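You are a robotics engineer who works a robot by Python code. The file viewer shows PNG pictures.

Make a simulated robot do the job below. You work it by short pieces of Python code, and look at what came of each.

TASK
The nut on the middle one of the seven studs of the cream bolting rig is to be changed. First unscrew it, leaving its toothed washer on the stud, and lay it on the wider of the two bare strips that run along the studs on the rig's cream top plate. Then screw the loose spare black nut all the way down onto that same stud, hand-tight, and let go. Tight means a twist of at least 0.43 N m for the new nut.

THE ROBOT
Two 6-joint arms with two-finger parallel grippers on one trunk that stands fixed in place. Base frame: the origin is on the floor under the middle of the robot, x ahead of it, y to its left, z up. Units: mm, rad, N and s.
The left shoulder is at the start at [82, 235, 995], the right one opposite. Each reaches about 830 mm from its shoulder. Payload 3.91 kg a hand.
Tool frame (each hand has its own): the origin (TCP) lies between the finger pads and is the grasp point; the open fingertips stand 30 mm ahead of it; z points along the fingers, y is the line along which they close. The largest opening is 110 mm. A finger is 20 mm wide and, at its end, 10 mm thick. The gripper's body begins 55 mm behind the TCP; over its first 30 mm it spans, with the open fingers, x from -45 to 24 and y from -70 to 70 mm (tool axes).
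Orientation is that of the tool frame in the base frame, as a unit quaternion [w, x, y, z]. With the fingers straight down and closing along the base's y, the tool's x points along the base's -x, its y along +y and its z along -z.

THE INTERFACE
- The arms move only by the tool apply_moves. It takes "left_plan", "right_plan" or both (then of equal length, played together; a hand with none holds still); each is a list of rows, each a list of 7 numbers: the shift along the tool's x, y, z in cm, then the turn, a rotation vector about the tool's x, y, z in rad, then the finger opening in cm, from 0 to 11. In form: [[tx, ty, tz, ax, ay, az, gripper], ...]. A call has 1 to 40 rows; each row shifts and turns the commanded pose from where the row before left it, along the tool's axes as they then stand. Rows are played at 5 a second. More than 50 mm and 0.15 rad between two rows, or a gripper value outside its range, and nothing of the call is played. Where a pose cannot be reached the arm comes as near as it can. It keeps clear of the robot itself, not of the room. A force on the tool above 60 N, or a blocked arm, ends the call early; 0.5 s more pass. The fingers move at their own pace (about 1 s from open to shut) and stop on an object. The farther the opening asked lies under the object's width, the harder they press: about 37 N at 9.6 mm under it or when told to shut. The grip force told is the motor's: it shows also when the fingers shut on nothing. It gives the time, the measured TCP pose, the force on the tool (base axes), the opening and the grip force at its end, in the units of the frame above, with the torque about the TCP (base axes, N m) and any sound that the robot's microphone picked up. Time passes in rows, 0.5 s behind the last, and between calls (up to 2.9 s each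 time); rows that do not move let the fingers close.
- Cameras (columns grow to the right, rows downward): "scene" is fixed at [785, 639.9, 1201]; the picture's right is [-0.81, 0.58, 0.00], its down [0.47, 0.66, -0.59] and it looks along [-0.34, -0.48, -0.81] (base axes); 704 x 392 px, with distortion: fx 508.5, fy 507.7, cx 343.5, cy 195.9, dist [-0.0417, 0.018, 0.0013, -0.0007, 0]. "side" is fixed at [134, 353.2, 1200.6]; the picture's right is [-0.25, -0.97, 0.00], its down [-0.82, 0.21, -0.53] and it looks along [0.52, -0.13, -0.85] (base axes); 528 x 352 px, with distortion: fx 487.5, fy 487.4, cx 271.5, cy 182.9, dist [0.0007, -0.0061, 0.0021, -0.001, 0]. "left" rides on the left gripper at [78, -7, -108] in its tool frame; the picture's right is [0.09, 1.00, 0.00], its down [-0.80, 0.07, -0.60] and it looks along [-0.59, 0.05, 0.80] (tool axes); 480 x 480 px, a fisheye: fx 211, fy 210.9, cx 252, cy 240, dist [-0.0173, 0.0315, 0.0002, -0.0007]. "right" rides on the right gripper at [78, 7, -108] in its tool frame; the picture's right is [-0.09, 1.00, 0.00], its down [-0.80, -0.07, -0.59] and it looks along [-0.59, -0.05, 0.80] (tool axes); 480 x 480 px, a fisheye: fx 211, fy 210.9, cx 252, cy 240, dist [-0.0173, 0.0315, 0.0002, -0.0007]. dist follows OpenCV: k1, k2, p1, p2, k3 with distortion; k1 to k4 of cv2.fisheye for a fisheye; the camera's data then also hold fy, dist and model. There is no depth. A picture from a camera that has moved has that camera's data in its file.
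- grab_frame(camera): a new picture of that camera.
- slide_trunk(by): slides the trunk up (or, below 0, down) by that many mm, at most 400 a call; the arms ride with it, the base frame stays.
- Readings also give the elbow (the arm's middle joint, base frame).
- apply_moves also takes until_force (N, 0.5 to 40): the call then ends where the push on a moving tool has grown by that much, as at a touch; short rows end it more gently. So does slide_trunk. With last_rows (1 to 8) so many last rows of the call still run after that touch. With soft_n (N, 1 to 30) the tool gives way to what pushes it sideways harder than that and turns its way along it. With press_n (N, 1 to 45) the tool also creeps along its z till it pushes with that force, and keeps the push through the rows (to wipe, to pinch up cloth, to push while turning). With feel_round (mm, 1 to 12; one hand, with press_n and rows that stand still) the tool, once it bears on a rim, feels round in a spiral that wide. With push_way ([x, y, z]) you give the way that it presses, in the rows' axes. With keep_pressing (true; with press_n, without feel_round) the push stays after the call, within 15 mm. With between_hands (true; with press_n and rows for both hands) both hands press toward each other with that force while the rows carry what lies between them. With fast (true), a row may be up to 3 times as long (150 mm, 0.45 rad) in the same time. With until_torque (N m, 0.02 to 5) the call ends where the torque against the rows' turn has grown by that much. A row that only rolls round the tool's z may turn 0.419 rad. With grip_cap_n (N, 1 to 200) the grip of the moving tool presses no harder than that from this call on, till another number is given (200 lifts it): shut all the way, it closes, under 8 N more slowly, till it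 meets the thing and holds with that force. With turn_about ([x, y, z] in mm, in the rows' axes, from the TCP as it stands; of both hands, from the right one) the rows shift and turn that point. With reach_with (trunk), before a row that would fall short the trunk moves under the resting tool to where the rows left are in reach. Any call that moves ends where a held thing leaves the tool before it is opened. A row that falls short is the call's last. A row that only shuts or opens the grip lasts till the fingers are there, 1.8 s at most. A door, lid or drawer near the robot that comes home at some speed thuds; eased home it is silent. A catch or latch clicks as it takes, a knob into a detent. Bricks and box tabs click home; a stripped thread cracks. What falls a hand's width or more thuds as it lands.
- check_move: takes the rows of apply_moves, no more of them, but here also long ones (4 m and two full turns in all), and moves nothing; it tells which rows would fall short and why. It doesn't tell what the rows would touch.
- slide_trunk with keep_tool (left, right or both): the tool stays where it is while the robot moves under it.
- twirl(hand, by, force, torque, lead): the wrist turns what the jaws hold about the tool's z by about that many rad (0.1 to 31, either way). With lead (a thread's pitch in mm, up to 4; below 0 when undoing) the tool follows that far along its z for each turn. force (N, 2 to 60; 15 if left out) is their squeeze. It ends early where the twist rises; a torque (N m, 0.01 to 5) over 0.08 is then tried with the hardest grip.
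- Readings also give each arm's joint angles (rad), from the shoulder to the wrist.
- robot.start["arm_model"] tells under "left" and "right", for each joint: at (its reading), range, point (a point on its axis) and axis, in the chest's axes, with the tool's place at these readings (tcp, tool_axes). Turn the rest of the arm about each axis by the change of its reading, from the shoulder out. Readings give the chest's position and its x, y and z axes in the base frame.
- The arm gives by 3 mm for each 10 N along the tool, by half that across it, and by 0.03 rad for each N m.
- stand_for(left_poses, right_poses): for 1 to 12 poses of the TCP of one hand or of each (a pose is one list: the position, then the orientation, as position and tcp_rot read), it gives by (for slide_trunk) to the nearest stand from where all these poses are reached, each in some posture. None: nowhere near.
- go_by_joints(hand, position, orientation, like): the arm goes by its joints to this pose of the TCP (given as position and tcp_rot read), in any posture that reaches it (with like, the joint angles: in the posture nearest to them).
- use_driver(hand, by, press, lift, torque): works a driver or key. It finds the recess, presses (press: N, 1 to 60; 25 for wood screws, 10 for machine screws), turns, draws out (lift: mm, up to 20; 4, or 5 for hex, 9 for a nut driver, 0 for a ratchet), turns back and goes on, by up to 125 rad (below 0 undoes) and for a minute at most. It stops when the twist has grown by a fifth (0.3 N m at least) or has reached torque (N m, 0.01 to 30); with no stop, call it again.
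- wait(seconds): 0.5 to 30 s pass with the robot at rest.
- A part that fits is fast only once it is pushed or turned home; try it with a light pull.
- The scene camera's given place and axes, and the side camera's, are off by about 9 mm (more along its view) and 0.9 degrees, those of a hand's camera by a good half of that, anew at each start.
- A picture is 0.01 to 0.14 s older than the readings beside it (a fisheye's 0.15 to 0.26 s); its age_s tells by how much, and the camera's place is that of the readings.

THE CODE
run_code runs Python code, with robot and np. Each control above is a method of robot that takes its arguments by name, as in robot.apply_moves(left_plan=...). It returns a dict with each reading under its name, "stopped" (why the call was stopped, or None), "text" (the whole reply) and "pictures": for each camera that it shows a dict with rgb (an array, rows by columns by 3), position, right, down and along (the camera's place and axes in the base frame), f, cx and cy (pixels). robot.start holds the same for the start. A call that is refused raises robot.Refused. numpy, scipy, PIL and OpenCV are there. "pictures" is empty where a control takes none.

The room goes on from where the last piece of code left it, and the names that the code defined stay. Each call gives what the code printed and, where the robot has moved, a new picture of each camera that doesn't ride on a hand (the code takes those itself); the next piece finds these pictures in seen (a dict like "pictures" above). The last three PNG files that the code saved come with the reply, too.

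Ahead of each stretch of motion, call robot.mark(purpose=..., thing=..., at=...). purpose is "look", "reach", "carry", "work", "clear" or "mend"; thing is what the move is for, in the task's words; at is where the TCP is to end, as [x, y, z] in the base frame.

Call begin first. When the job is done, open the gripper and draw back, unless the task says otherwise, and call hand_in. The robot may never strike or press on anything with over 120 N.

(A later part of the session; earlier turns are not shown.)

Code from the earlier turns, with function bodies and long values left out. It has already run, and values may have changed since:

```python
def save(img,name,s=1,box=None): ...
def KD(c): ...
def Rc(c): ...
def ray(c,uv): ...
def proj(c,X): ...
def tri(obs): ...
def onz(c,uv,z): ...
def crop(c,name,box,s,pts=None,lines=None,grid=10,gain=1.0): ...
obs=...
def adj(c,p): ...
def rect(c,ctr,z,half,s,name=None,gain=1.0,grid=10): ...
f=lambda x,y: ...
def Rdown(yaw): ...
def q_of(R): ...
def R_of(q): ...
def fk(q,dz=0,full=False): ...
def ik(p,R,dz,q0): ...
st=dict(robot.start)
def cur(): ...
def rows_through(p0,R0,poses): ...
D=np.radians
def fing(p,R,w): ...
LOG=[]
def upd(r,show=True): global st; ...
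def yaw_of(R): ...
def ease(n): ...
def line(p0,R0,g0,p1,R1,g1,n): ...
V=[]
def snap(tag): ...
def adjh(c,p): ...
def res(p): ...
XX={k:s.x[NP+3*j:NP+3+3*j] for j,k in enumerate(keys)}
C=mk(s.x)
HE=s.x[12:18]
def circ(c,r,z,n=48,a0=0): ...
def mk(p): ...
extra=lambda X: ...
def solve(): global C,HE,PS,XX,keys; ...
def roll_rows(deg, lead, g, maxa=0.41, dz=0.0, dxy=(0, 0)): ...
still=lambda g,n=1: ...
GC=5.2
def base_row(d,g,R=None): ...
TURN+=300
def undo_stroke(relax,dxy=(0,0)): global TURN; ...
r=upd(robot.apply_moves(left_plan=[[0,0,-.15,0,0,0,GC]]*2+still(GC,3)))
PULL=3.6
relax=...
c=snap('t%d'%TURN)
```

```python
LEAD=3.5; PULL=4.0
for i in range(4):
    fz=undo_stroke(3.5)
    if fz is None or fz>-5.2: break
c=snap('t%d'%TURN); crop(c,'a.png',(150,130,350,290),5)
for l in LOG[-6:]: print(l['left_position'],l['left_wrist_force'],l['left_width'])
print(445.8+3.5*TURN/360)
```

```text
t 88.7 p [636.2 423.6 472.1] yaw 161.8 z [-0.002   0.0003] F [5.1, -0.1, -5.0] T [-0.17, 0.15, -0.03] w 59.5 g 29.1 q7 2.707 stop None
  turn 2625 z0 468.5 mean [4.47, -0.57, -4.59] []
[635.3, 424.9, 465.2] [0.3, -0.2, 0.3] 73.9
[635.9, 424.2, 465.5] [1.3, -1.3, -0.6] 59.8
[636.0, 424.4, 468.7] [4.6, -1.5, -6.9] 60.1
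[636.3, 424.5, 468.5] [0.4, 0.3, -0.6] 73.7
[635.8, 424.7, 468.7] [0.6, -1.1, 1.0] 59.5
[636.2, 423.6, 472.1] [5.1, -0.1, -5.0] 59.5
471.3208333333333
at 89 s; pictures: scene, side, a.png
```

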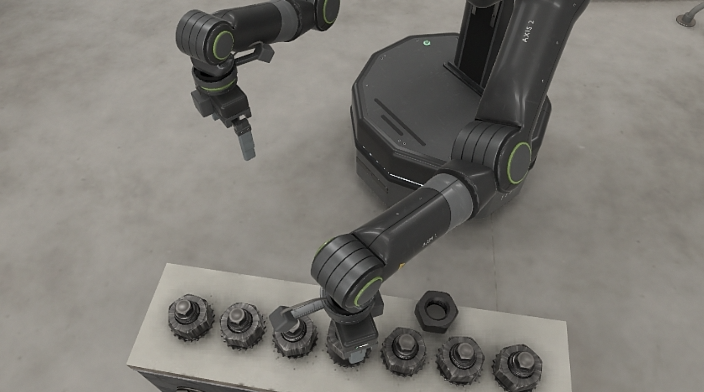

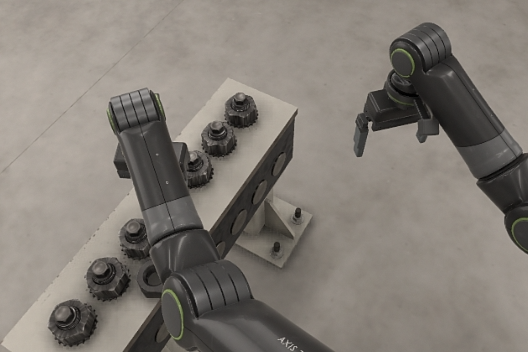

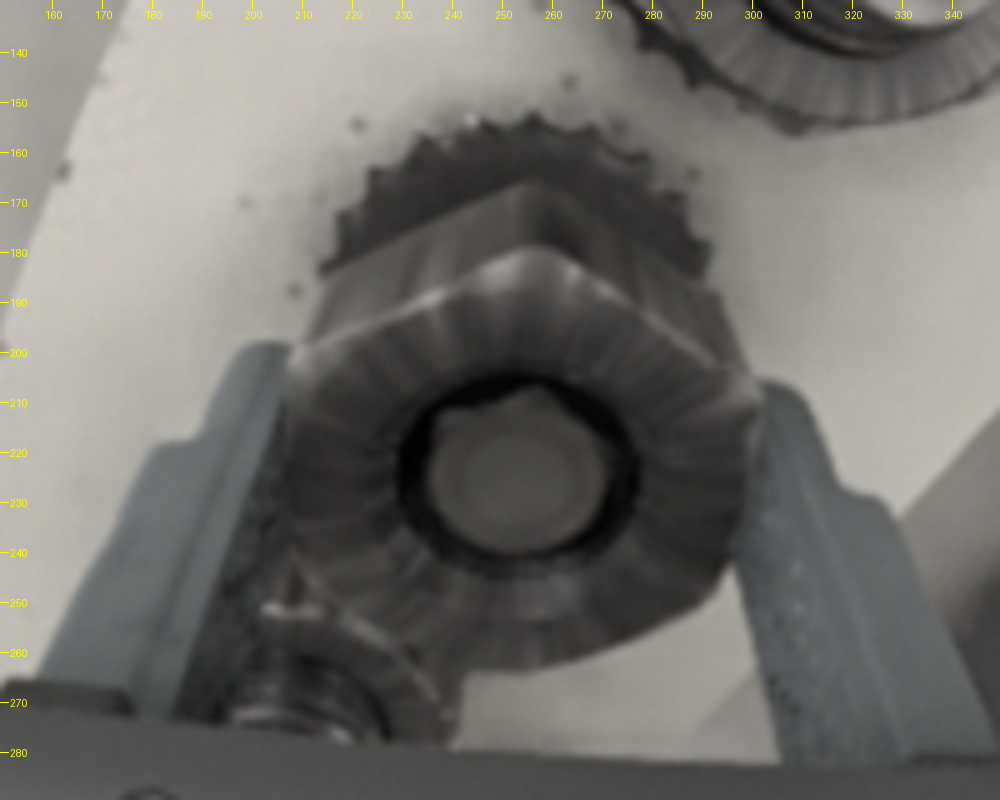

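```python
PULL=5.2; relax=3.5
for i in range(3):
    fz=undo_stroke(relax,(0.3,0) if i==0 else (0,0))
    if fz is None or fz>-5.2: break
    relax=4.7
c=snap('t%d'%TURN); crop(c,'a.png',(150,130,350,290),5)
for l in LOG[-6:]: print(l['left_position'],l['left_wrist_force'],l['left_width'])
print(445.8+3.5*TURN/360)
```

```text
t 97.4 p [636.7 423.6 475.4] yaw 161.5 z [-0.0017  0.0023] F [4.5, -0.3, -8.7] T [0.02, 0.08, -0.03] w 59.9 g 29.8 q7 2.702 stop None
  turn 2925 z0 471.8 mean [4.18, -1.6, -8.99] []
t 106.4 p [636.4 424.6 477.1] yaw 162.1 z [ 0.004  -0.0006] F [6.9, -0.1, -10.7] T [-0.05, 0.05, -0.04] w 59.6 g 29.6 q7 2.717 stop None
  turn 3225 z0 474.8 mean [5.46, -0.92, -10.76] []
t 115.5 p [636.1 423.7 481.4] yaw 161.9 z [0.0003 0.002 ] F [7.6, -2.0, -10.2] T [0.11, -0.04, -0.07] w 59.9 g 30.1 q7 2.714 stop None
  turn 3525 z0 477.4 mean [7.09, -1.48, -10.03] []
[635.5, 424.8, 474.8] [-0.2, 0.9, 0.0] 73.9
[636.9, 423.7, 474.8] [1.1, -0.2, -0.5] 59.6
[636.4, 424.6, 477.1] [6.9, -0.1, -10.7] 59.6
[636.2, 424.2, 477.4] [-0.8, 0.5, 0.6] 73.6
[636.4, 424.1, 476.6] [0.4, -0.1, 0.4] 59.9
[636.1, 423.7, 481.4] [7.6, -2.0, -10.2] 59.9
480.0708333333333
at 116 s; pictures: scene, side, a.png
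```

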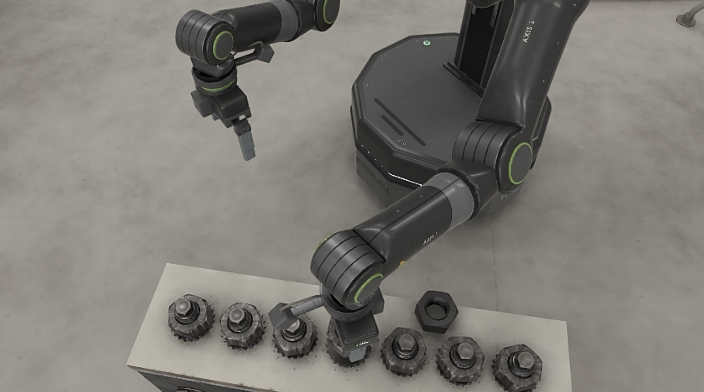

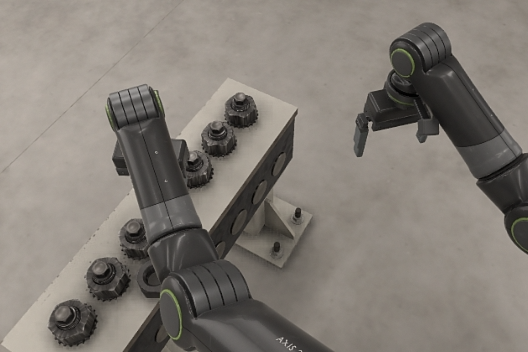

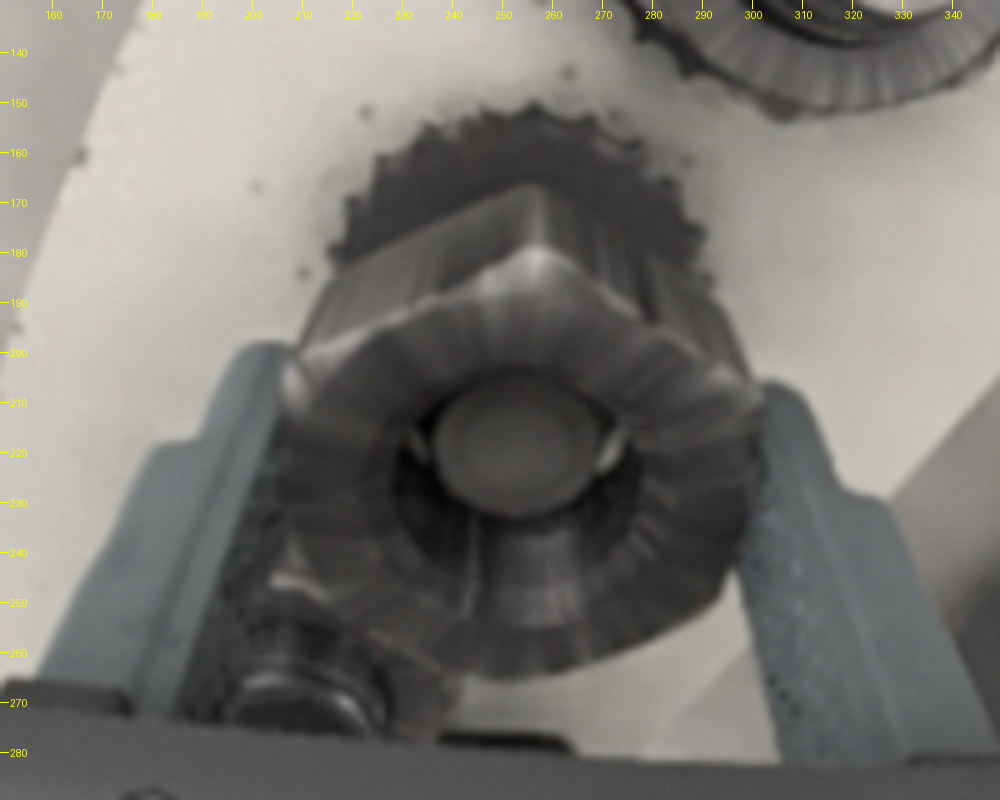

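```python
PULL=5.0
for i in range(3):
    fz=undo_stroke(4.4,(0.3,0) if i==0 else (0,0))
    if fz is None or fz>-5.6: break
c=snap('t%d'%TURN); crop(c,'a.png',(150,130,350,290),5)
for l in LOG[-6:]: print(l['left_position'],l['left_wrist_force'],l['left_width'])
print(445.8+3.5*TURN/360); print(LOG[-1]['text'])
```

```text
t 124.6 p [635.3 424.  487.5] yaw 162.1 z [0.0009 0.0059] F [0.2, 0.0, -4.8] T [-0.02, -0.02, 0.0] w 59.9 g 29.4 q7 2.721 stop None
  turn 3825 z0 479.6 mean [-0.16, -0.28, -4.75] []
[636.2, 424.2, 477.4] [-0.8, 0.5, 0.6] 73.6
[636.4, 424.1, 476.6] [0.4, -0.1, 0.4] 59.9
[636.1, 423.7, 481.4] [7.6, -2.0, -10.2] 59.9
[635.8, 423.6, 479.6] [0.4, 1.1, -0.5] 73.8
[634.8, 423.8, 479.4] [-0.1, -1.2, 0.6] 59.9
[635.3, 424.0, 487.5] [0.2, 0.0, -4.8] 59.9
482.9875
time_s: 124.6
left_position: [635.3, 424.0, 487.5]
left_tcp_rot: [-0.003, 0.988, -0.156, 0.0]
left_wrist_force: [0.2, 0.0, -4.8]
left_mean force: [-0.16, -0.28, -4.75]
left_wrist_torque: [-0.02, -0.02, 0.0]
left_width: 59.9
left_finger_force: 29.4
left_joint angles: [0.803, 0.536, 0.0, 0.967, 0.449, -1.812, 2.721]
left_elbow: [347.6, 381.4, 629.1]
right_position: [597.9, 14.2, 526.0]
right_tcp_rot: [-0.001, 0.001, 1.0, -0.001]
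right_wrist_force: [-0.6, -0.4, 0.0]
right_mean force: [0.35, -0.29, 0.14]
right_wrist_torque: [-0.01, 0.02, -0.03]
right_width: 110.2
right_finger_force: 0.0
right_joint angles: [0.937, -0.305, 0.0, 1.101, -0.103, -1.998, 0.4]
right_elbow: [344.5, -95.6, 614.9]
left joints allow a turn about the tool's z of: [5.585, -0.175]
trunk travel left (down, up): [-306.0, 634.0]
chest position: [4.8, 1.9, 811.3]
chest axes: [[1.0, 0.0, -0.0057], [0.0, 1.0, -0.0023], [0.0057, 0.0023, 1.0]]
at 125 s; pictures: scene, side, a.png
```

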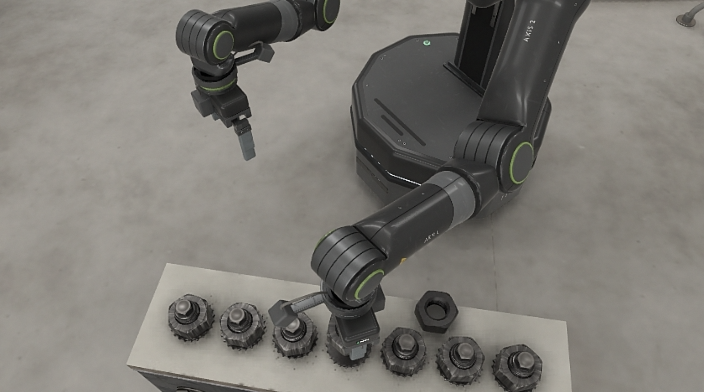

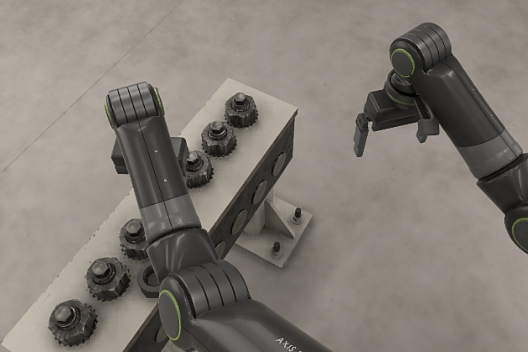

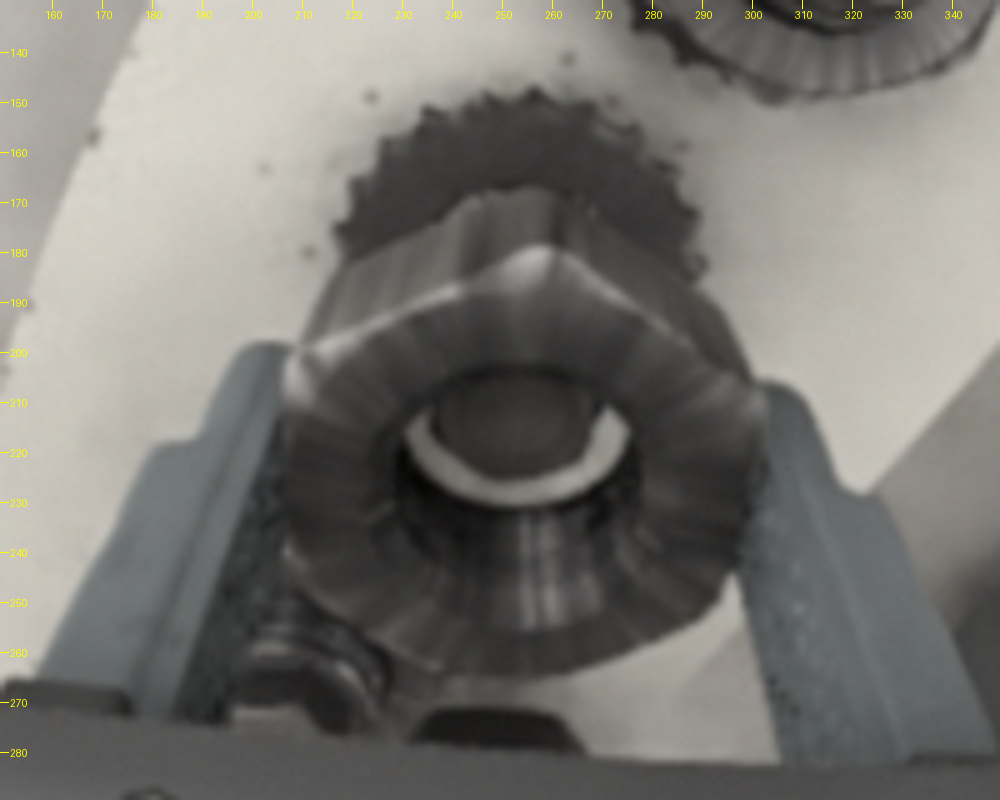

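```python
print([(i,v['tag']) for i,v in enumerate(V)])
iL=len(V)-1
for k,uv in {'s4':(253,252.5),'d1':(315.5,183.3),'d3':(294.3,172.8)}.items(): obs[k]['v4']=uv
obs['s4']['v5']=(253.3,251.5)
for k,uv in {'s4':(252.3,248.5),'d1':(192,180),'d2':(217,162.5)}.items(): obs[k]['v8']=uv
for k,uv in {'d1':(202.3,163.3),'d2':(223.6,149),'d3':(211,180)}.items(): obs[k]['v%d'%iL]=uv
names=['left','v1','v2','v3','v4','v5','v8','v%d'%iL]
solve()
u=(XX['s1']-XX['s7'])[:2]; PITCH=np.linalg.norm(u)/6; u/=np.linalg.norm(u); n=np.array([u[1],-u[0]]); print(u,n,PITCH)
m=XX['s4']; zp=XX['cA'][2]
for k in ['cA','cB','cC','sp']: print(k,((XX[k]-m)[:2]@u).round(1),((XX[k]-m)[:2]@n).round(1))
def edge(off): return np.array([[*(m[:2]+u*a+n*off),zp] for a in np.linspace(-200,200,60)])
near=(XX['cA']-m)[:2]@n; far=(XX['cB']-m)[:2]@n
tgt=m[:2]+u*1.5*PITCH+n*62; print(tgt)
L=[edge(near),edge(far),circ(tgt,35,zp,6,np.arctan2(n[1],n[0])),circ(XX['sp'],35,XX['sp'][2]-1.5,6,D(16.5))]+[circ(XX[k],12,m[2]) for k in['s2','s3','s5','s6']]
crop(C['v%d'%iL],'a.png',(60,0,480,300),3,lines=L,grid=20)
crop(C['v5'],'b.png',(60,0,480,300),3,lines=L,grid=20)
crop(C['v2'],'c.png',(60,0,480,300),3,lines=L,grid=20)
```

```text
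[(0, 'start'), (1, 'high'), (2, 'low'), (3, 'around'), (4, 'grip0'), (5, 'turn60'), (6, 'turn225'), (7, 'back1'), (8, 'turn525'), (9, 't825'), (10, 'pull'), (11, 't1125'), (12, 't2325'), (13, 't2625'), (14, 't3525'), (15, 't3825')]
34.37151017156
[[ 4.396  3.502 -7.495  0.006 -0.019  0.003]
 [ 6.442 -0.303  0.541  0.004 -0.007 -0.006]
 [-0.581 -0.01   2.679  0.006  0.     0.   ]
 [-3.361  3.024  4.139  0.008  0.004 -0.   ]
 [ 0.402 -0.384  0.361 -0.001 -0.002 -0.002]
 [ 0.175  0.241  0.363  0.001 -0.001 -0.001]
 [-0.201 -0.606 -0.01  -0.001 -0.    -0.001]
 [-0.588 -0.493 -0.049 -0.     0.001  0.001]
 [-0.155  0.865 -0.656  0.001  0.     0.   ]
 [ 0.278  0.655  0.262  0.001 -0.001  0.001]
 [ 0.137 -0.263 -0.351  0.    -0.     0.   ]
 [-0.044 -0.171  0.001 -0.     0.     0.   ]]
s1 [819.  242.2 460.4] [1.1 1.1 2.5]
s2 [757.9 303.1 460.6] [0.8 0.7 2.5]
s3 [696.8 364.  460.8] [0.5 0.5 2.5]
s4 [635.7 425.  460.8] [0.4 0.4 2.5]
s5 [574.7 486.  460.7] [0.5 0.5 2.5]
s6 [513.6 546.9 460.5] [0.7 0.7 2.5]
s7 [452.4 607.8 460.3] [1.  1.  2.5]
cA [809.4 119.9 401.4] [1.5 1.4 2.7]
cB [936.4 247.2 401.5] [1.6 1.4 2.7]
cC [327.1 601.2 401.4] [1.4 1.4 2.7]
sp [493.1 466.6 427.6] [0.7 0.7 2.7]
d1 [667.3 467.2 401.4] [0.5 0.5 2.7]
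d2 [675.3 443.5 401.4] [0.5 0.5 2.7]
d3 [648.2 464.3 401.4] [0.5 0.5 2.7]
n4 [635.7 425.  432.7] [0.4 0.5 2.9]
n5 [574.7 486.  433.2] [0.6 0.5 5.6]
[ 0.70806511 -0.70614716] [-0.70614716 -0.70806511] 86.29409220939947
cA 338.5 93.4
cB 338.5 -86.5
cC -343.0 93.1
sp -130.3 71.2
[683.56228311 289.68735578]
at 125 s; pictures: a.png, b.png, c.png
```

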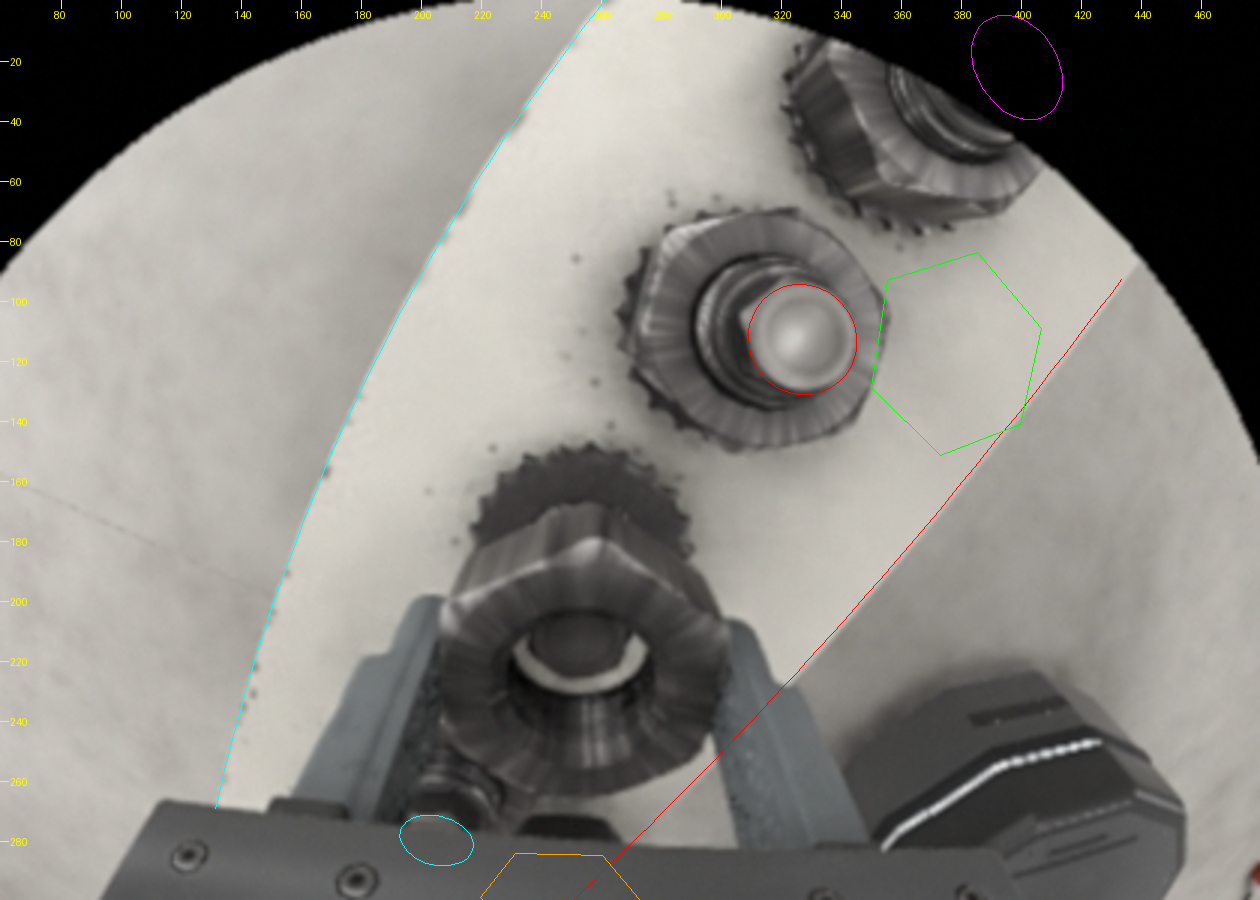

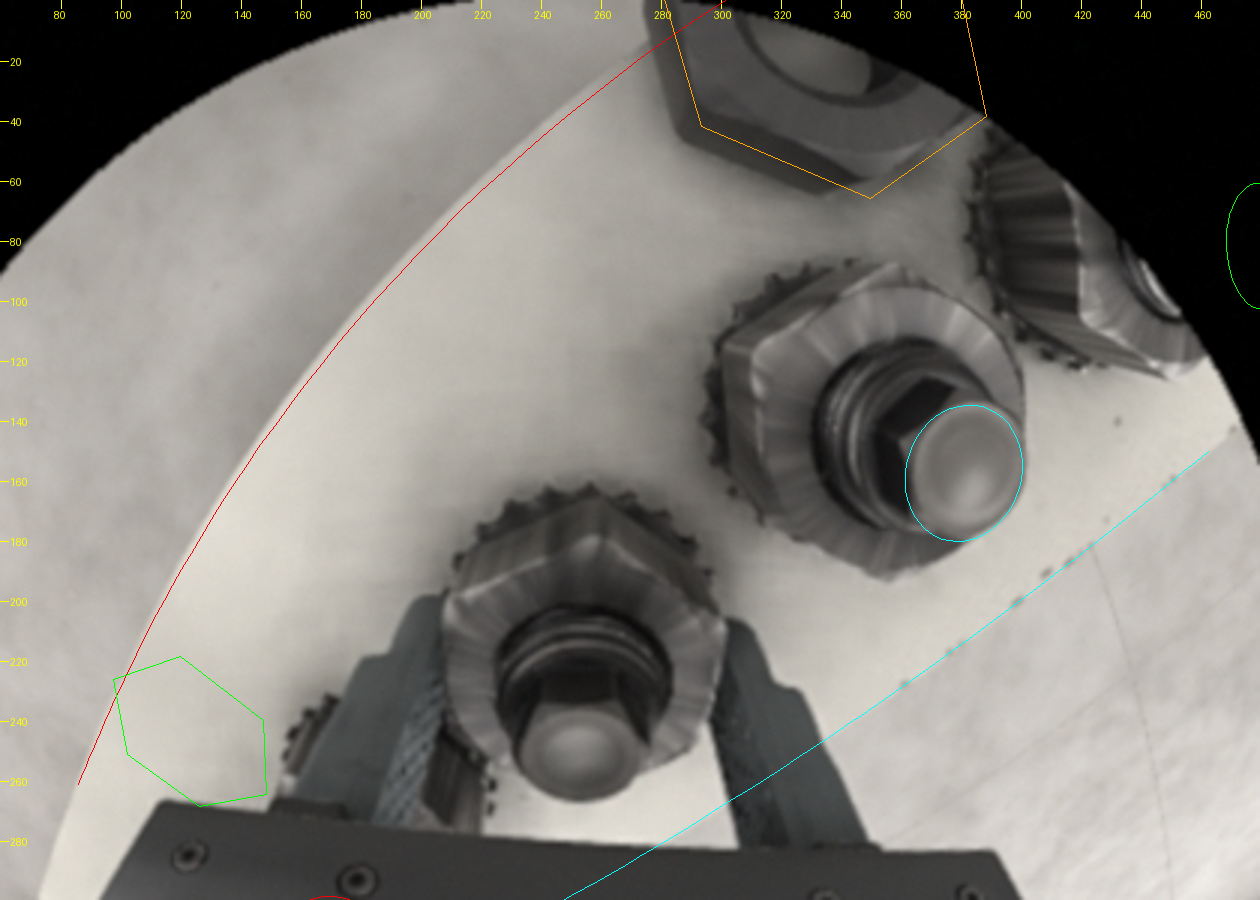

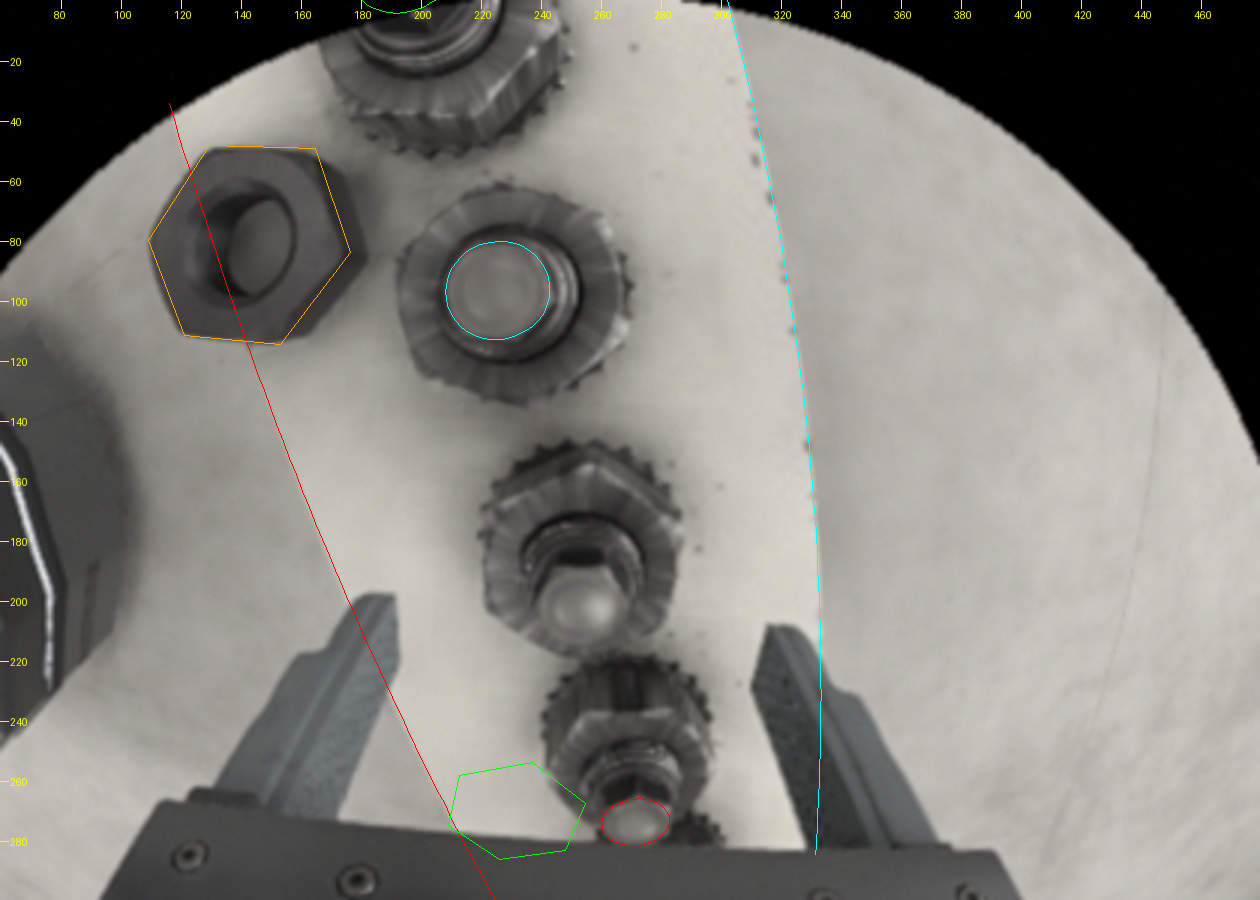

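```python
def sm(t,a,b):
    x=np.clip((t-a)/(b-a),0,1); return x*x*(3-2*x)
def arc_rows(p1,yaw0,yaw1,ztop,n,g0,g1,up=(0,.3),mid=(.2,.78),dn=(.66,1),gw=(.2,.7)):
    p0=cur()[0]; p1=np.array(p1,float); ps=[]
    for t in np.arange(1,n+1)/n:
        s=sm(t,*mid); xy=p0[:2]+(p1[:2]-p0[:2])*s
        z=p0[2]+(ztop-p0[2])*sm(t,*up)+(p1[2]-ztop)*sm(t,*dn)
        ps.append(([*xy,z],Rdown(D(yaw0+(yaw1-yaw0)*s)),g0+(g1-g0)*sm(t,*gw)))
    rows=rows_through(p0,Rdown(D(yaw0)),ps)
    for r in rows: r[3]=r[4]=0.0
    return rows,np.array([p[0] for p in ps])
tgt=m[:2]+u*1.5*PITCH+n*63
rows,pp=arc_rows([*tgt,450],162,45,516,20,GC,GC,up=(0,.25),mid=(.17,.8),dn=(.68,1))
print(pp.round(0)); print(np.abs(np.array(rows)).max(0))
ck=robot.check_move(left_plan=rows+[[0,0,1.5,0,0,0,GC]]); print(ck['text'])
if 'every row' in ck['text']:
    robot.mark(purpose='carry',thing='old nut to the wider bare strip',at=[float(tgt[0]),float(tgt[1]),440])
    r=upd(robot.apply_moves(left_plan=rows))
    c=adjh(snap('over strip'),HE); crop(c,'a.png',(60,0,480,300),3,lines=[edge(near),edge(far)],grid=20)
```

```text
[[635. 424. 490.]
 [635. 424. 498.]
 [635. 424. 506.]
 [636. 423. 513.]
 [637. 418. 516.]
 [641. 409. 516.]
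 [645. 397. 516.]
 [650. 383. 516.]
 [655. 368. 516.]
 [661. 352. 516.]
 [666. 336. 516.]
 [672. 321. 516.]
 [676. 308. 516.]
 [680. 298. 515.]
 [682. 291. 508.]
 [683. 289. 495.]
 [683. 289. 480.]
 [683. 289. 465.]
 [683. 289. 454.]
 [683. 289. 450.]]
[1.69513305 0.81161609 1.52069092 0.         0.         0.24234402 5.2       ]
every row is in reach
Traceback (most recent call last):
  File "code24", line 19, in <module>
    r=upd(robot.apply_moves(left_plan=rows))
          ~~~~~~~~~~~~~~~~~^^^^^^^^^^^^^^^^
Refused: row 7 steps farther than a row can; nothing moved
at 125 s; pictures: scene, side
```

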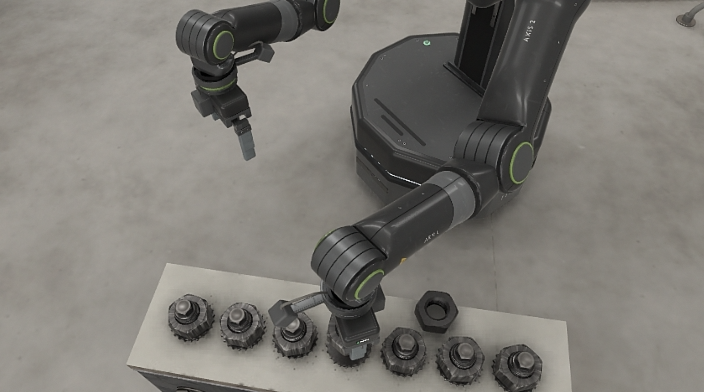

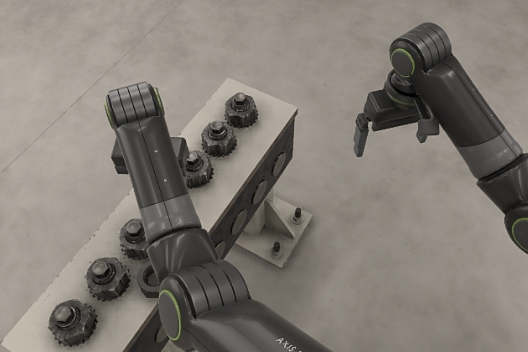

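```python
def trap(t,a,b,e=.12):
    x=np.clip((t-a)/(b-a),0,1); v=1/(1-e)
    return v*x*x/(2*e) if x<e else (1-v*(1-x)**2/(2*e) if x>1-e else v*(x-e/2))
def arc_rows(p1,yaw0,yaw1,ztop,n,g0,g1,up=(0,.3),mid=(.2,.78),dn=(.66,1),gw=(.2,.7),yw=(.05,.85)):
    p0=cur()[0]; p1=np.array(p1,float); ps=[]
    for t in np.arange(1,n+1)/n:
        s=sm(t,*mid); xy=p0[:2]+(p1[:2]-p0[:2])*s
        z=p0[2]+(ztop-p0[2])*sm(t,*up)+(p1[2]-ztop)*sm(t,*dn)
        ps.append(([*xy,z],Rdown(D(yaw0+(yaw1-yaw0)*trap(t,*yw))),g0+(g1-g0)*sm(t,*gw)))
    rows=rows_through(p0,Rdown(D(yaw0)),ps)
    for r in rows: r[3]=r[4]=0.0
    return rows,np.array([p[0] for p in ps])
rows,pp=arc_rows([*tgt,450],162,45,516,21,GC,GC,up=(0,.25),mid=(.17,.8),dn=(.68,1),yw=(.07,.84))
print(np.abs(np.array(rows)).max(0))
r=upd(robot.apply_moves(left_plan=rows))
c=adjh(snap('over strip'),HE); crop(c,'a.png',(60,0,480,300),3,lines=[edge(near),edge(far)],grid=20)
```

```text
[1.6020932  0.68193756 1.4597822  0.         0.         0.14350616 5.2       ]
t 129.4 p [684.6 289.2 449.5] yaw 44.8 z [0.004 0.006] F [-0.9, -0.1, -4.9] T [-0.01, 0.02, 0.0] w 59.9 g 29.6 q7 0.794 stop None
at 129 s; pictures: scene, side, a.png
```

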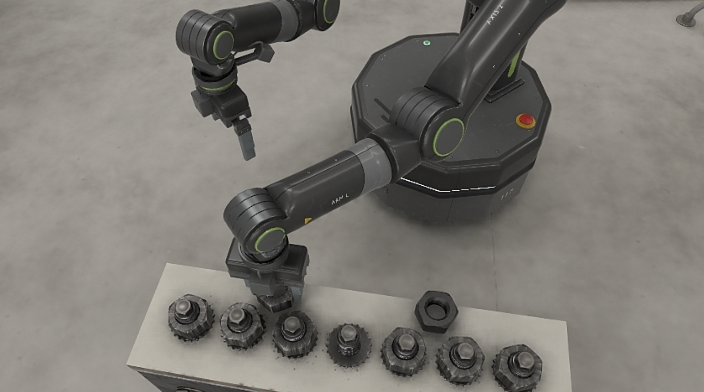

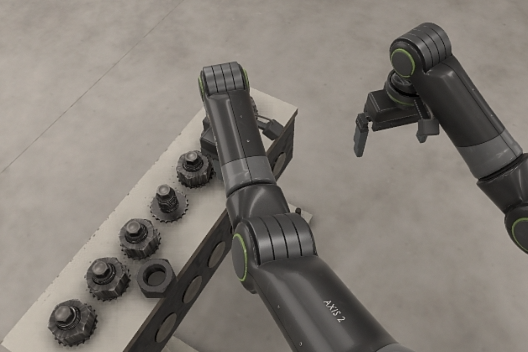

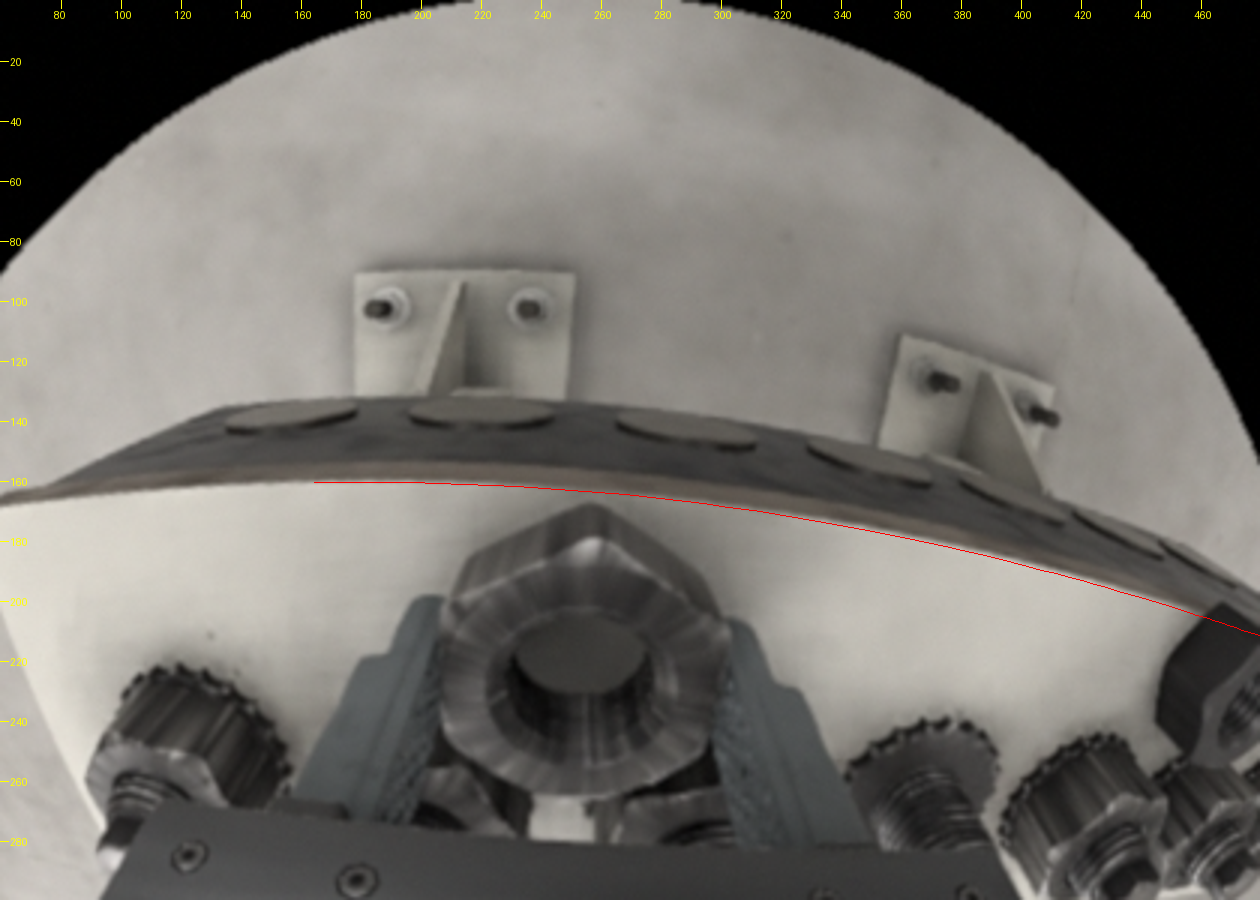

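```python
S2=dict(seen)
r=upd(robot.apply_moves(left_plan=[[0,0,.3,0,0,0,GC]]*2+[[0,0,.15,0,0,0,GC]]*8,until_force=4.0))
print(r['text'])
c=adjh(snap('set down'),HE); crop(c,'a.png',(150,130,350,290),5,lines=[edge(near)])
crop(S2['side'],'b.png',(100,140,230,310),7)
crop(S2['scene'],'c.png',(300,280,480,392),7)
```

```text
t 132.1 p [683.2 290.2 434.5] yaw 44.8 z [0.004 0.006] F [1.1, 1.0, -3.7] T [-0.03, 0.05, 0.0] w 59.9 g 28.8 q7 0.787 stop stopped in row 10 (left hand): the force on the tool changed by as much as was asked; the commanded pose now lies on the row's line, as far along as the tool got
time_s: 132.1
left_position: [683.2, 290.2, 434.5]
left_tcp_rot: [0.003, -0.381, 0.924, 0.002]
left_wrist_force: [1.1, 1.0, -3.7]
left_wrist_torque: [-0.03, 0.05, 0.0]
left_width: 59.9
left_finger_force: 28.8
left_joint angles: [0.941, 0.262, 0.0, 0.682, 0.251, -1.616, 0.787]
left_elbow: [388.3, 284.9, 635.3]
right_position: [597.9, 14.0, 526.0]
right_tcp_rot: [-0.001, 0.001, 1.0, -0.001]
right_wrist_force: [-0.4, 0.5, 0.7]
right_wrist_torque: [0.0, 0.0, 0.02]
right_width: 110.2
right_finger_force: 0.1
right_joint angles: [0.939, -0.307, 0.0, 1.101, -0.103, -1.998, 0.4]
right_elbow: [344.7, -94.8, 618.5]
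left joints allow a turn about the tool's z of: [3.665, -2.094]
trunk travel left (down, up): [-305.0, 635.0]
chest position: [4.1, 0.8, 809.4]
chest axes: [[1.0, -0.0001, -0.0058], [0.0001, 1.0, -0.0015], [0.0058, 0.0015, 1.0]]
stopped in row 10 (left hand): the force on the tool changed by as much as was asked; the commanded pose now lies on the row's line, as far along as the tool got
at 132 s; pictures: scene, side, a.png, b.png, c.png
```

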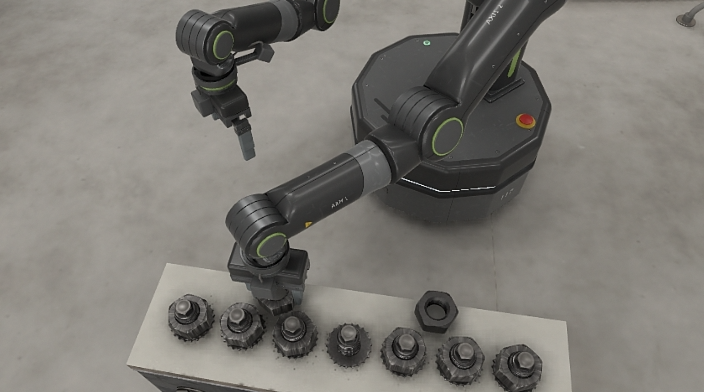

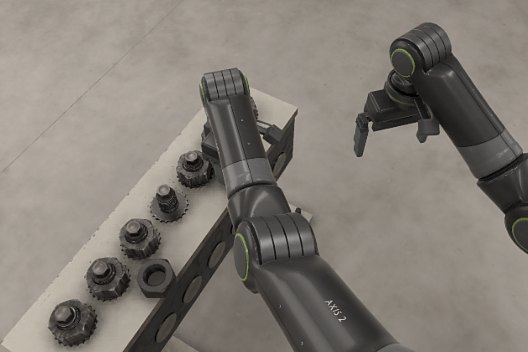

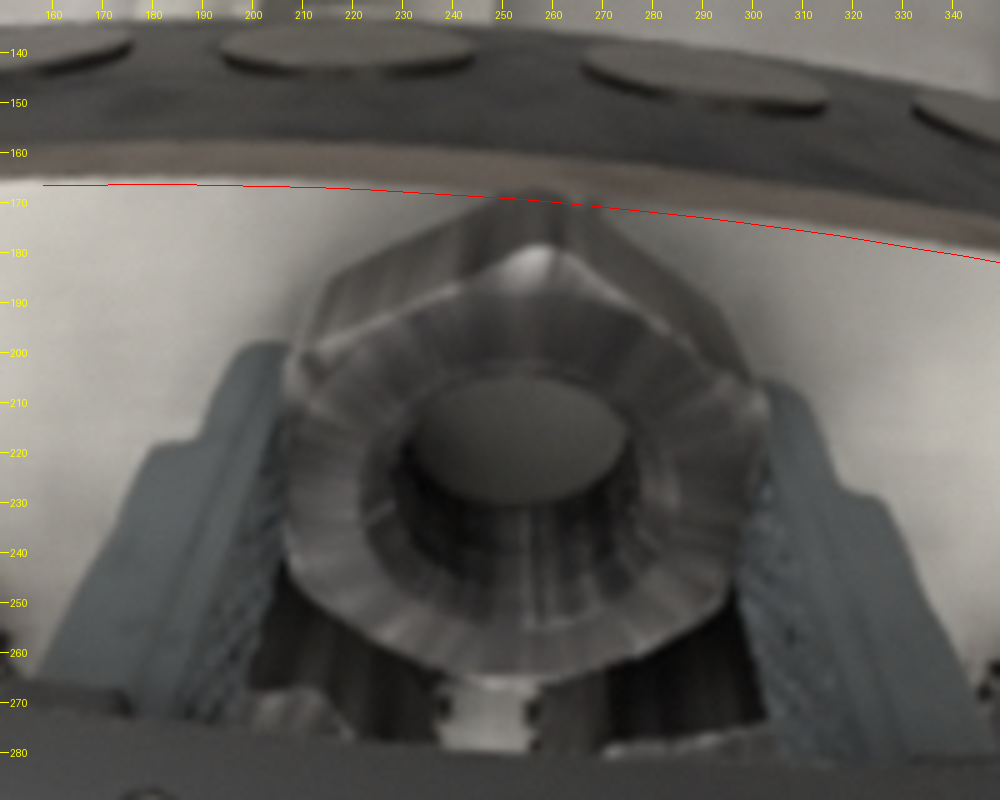

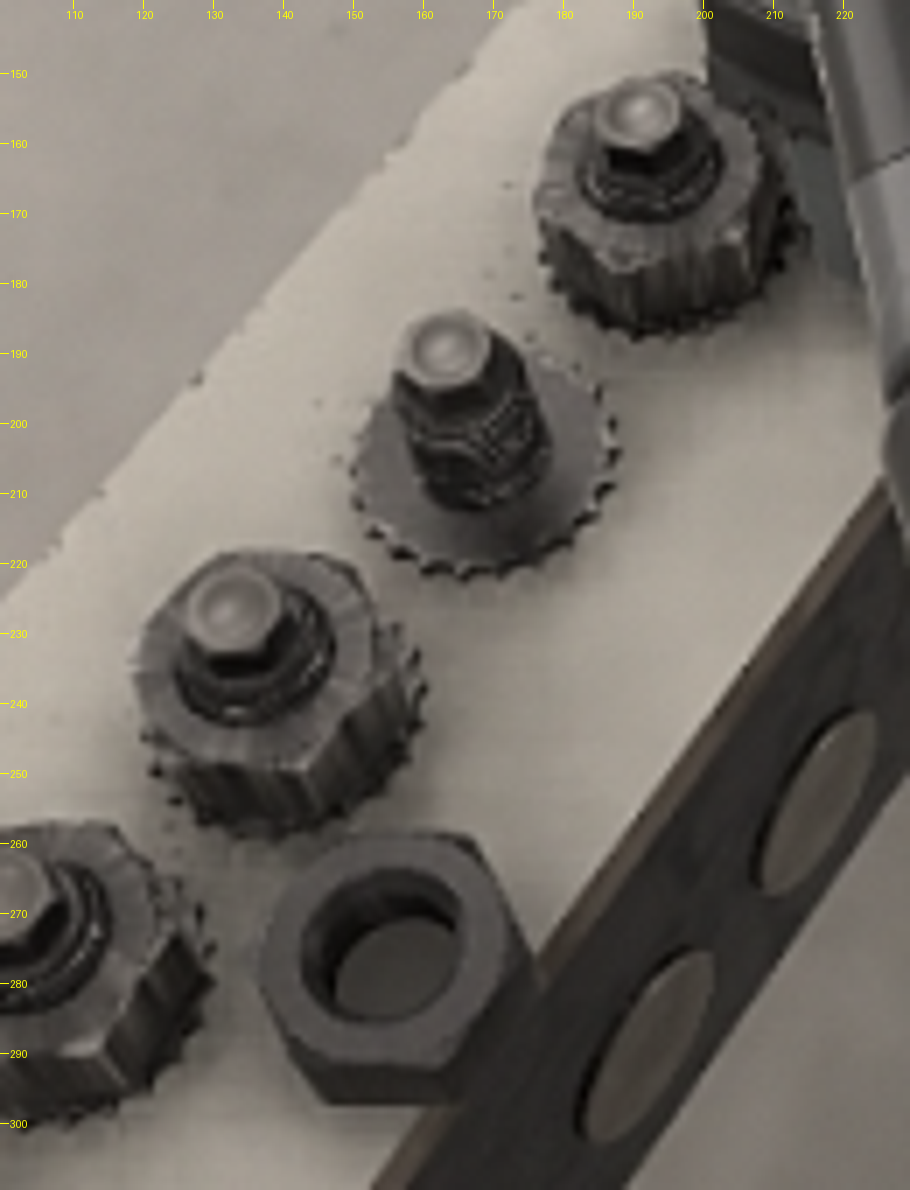

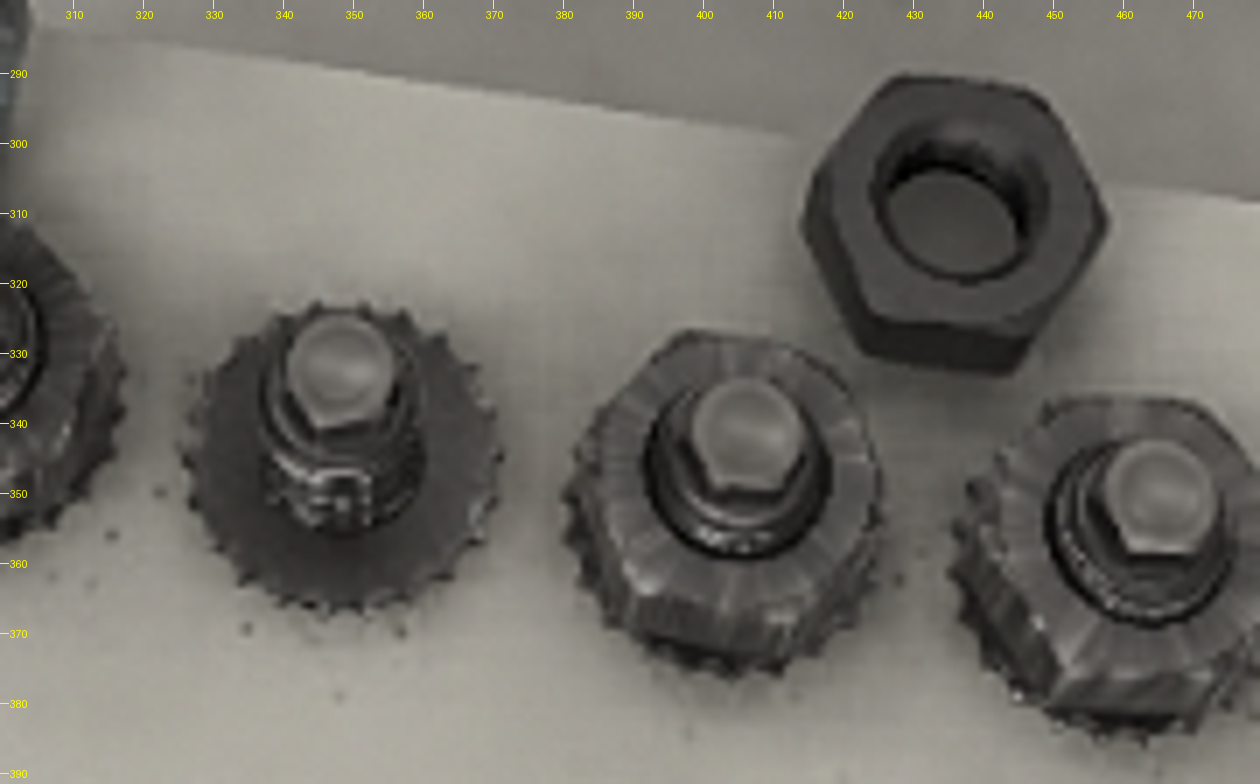

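```python
robot.mark(purpose='clear',thing='old nut on the wider strip',at=[683,290,500])
r=upd(robot.apply_moves(left_plan=[[0,0,.1,0,0,0,GC]]+still(7.2)))
SP=XX['sp'][:2]+np.array([0.3,-0.4])
robot.mark(purpose='reach',thing='spare black nut',at=[float(SP[0]),float(SP[1]),439])
rows,pp=arc_rows([*SP,472],45,136.5,503,19,7.2,7.2,up=(0,.33),mid=(.22,.88),dn=(.78,1),yw=(.2,.87))
print(pp.round(0)); print(np.abs(np.array(rows)).max(0))
ck=robot.check_move(left_plan=rows+[[0,0,3.5,0,0,0,7.2]]); print(ck['text'])
if 'every row' in ck['text'] and st['left_width']>69:
    r=upd(robot.apply_moves(left_plan=rows))
    c=adjh(snap('over spare'),HE)
    L=[edge(near),circ(XX['sp'],35,XX['sp'][2]-1.5,6,D(16.5)),circ(XX['sp'],35,zp,6,D(16.5)),circ(XX['sp'],20,XX['sp'][2])]
    crop(c,'a.png',(150,110,350,290),5,lines=L)
```

```text
t 132.9 p [682.6 290.4 435. ] yaw 44.8 z [-0.0008  0.0018] F [0.1, 0.4, 0.0] T [-0.04, 0.0, 0.02] w 71.7 g 0.1 q7 0.784 stop None
[[683. 290. 440.]
 [683. 290. 451.]
 [683. 290. 467.]
 [683. 290. 483.]
 [680. 293. 496.]
 [672. 300. 503.]
 [658. 313. 503.]
 [641. 329. 503.]
 [620. 348. 503.]
 [598. 369. 503.]
 [576. 390. 503.]
 [554. 410. 503.]
 [533. 429. 503.]
 [516. 445. 503.]
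 [503. 457. 503.]
 [495. 465. 497.]
 [493. 466. 486.]
 [493. 466. 476.]
 [493. 466. 472.]]
[2.35007681 2.50280246 1.59094894 0.         0.         0.14255662 7.2       ]
every row is in reach
t 137.2 p [494.  467.2 473.3] yaw 136.3 z [-0.0011  0.0026] F [-0.1, -0.8, -0.5] T [-0.01, -0.01, 0.0] w 71.7 g 0.0 q7 2.45 stop None
at 137 s; pictures: scene, side, a.png
```

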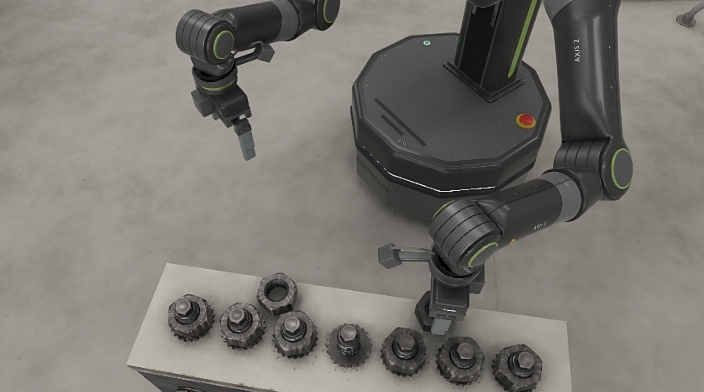

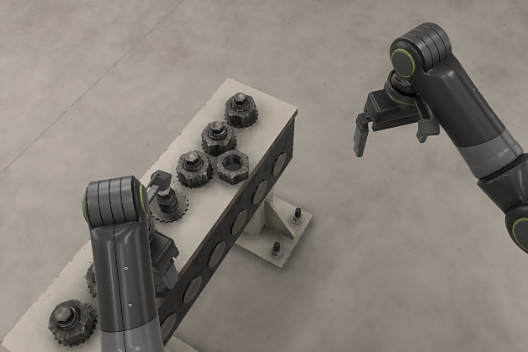

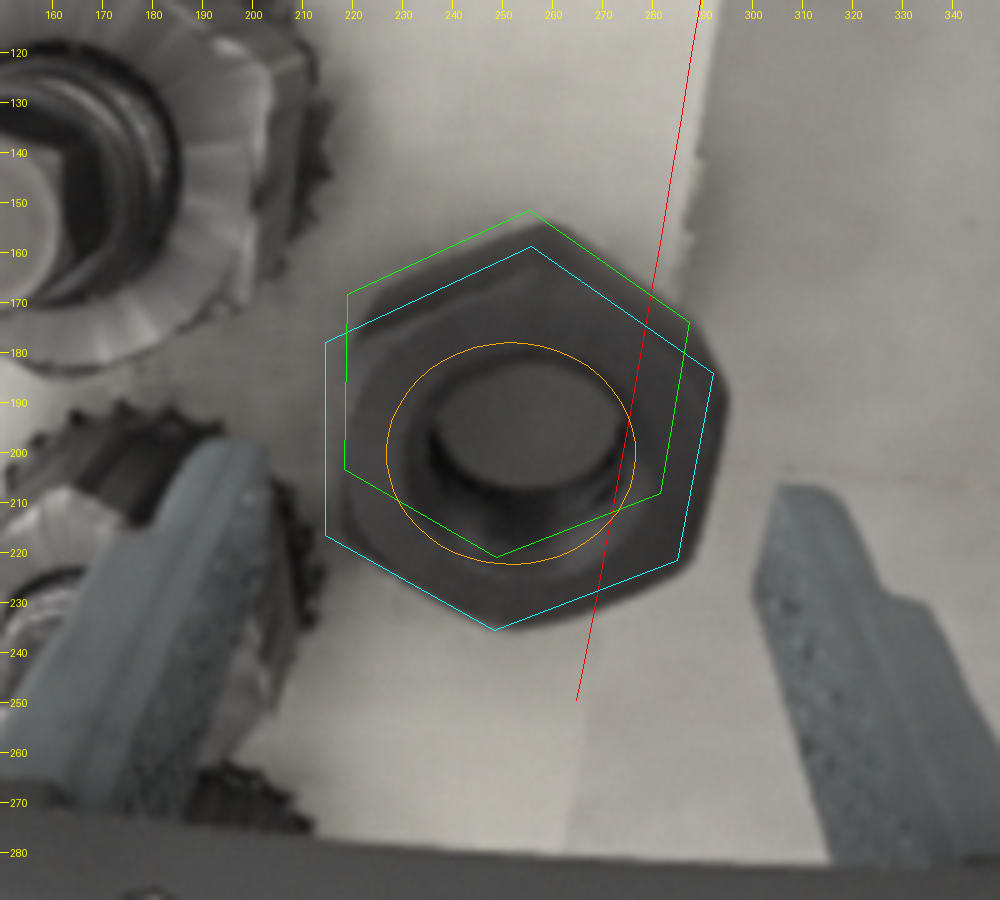

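```python
S3=dict(seen)
e=onz(c,(254.9,202.3),XX['sp'][2]); print(e, proj(c,XX['sp']))
p0,R0=cur(); Rg=Rdown(D(136.5))
rows=rows_through(p0,Rg,line(p0,Rg,7.2,[e[0],e[1],439],Rg,7.2,5))
r=upd(robot.apply_moves(left_plan=rows))
c=adjh(snap('around spare'),HE)
L=[circ(e,35,XX['sp'][2]-1.5,6,D(16.5)),circ(e,35,zp,6,D(16.5)),circ(e,20,XX['sp'][2]),circ(cur()[0],20,XX['sp'][2])]
crop(c,'a.png',(150,130,350,290),5,lines=L,gain=1.5); crop(c,'b.png',(150,130,350,290),5,gain=1.5)
```

```text
[490.85197284 465.11351044 427.60812181] [[251.71554605 201.35347744]]
t 138.7 p [492.5 464.6 437.6] yaw 136.3 z [-0.0011  0.0026] F [-0.2, 0.4, -0.4] T [-0.03, -0.02, 0.02] w 71.7 g 0.0 q7 2.414 stop None
at 139 s; pictures: scene, side, a.png, b.png
```

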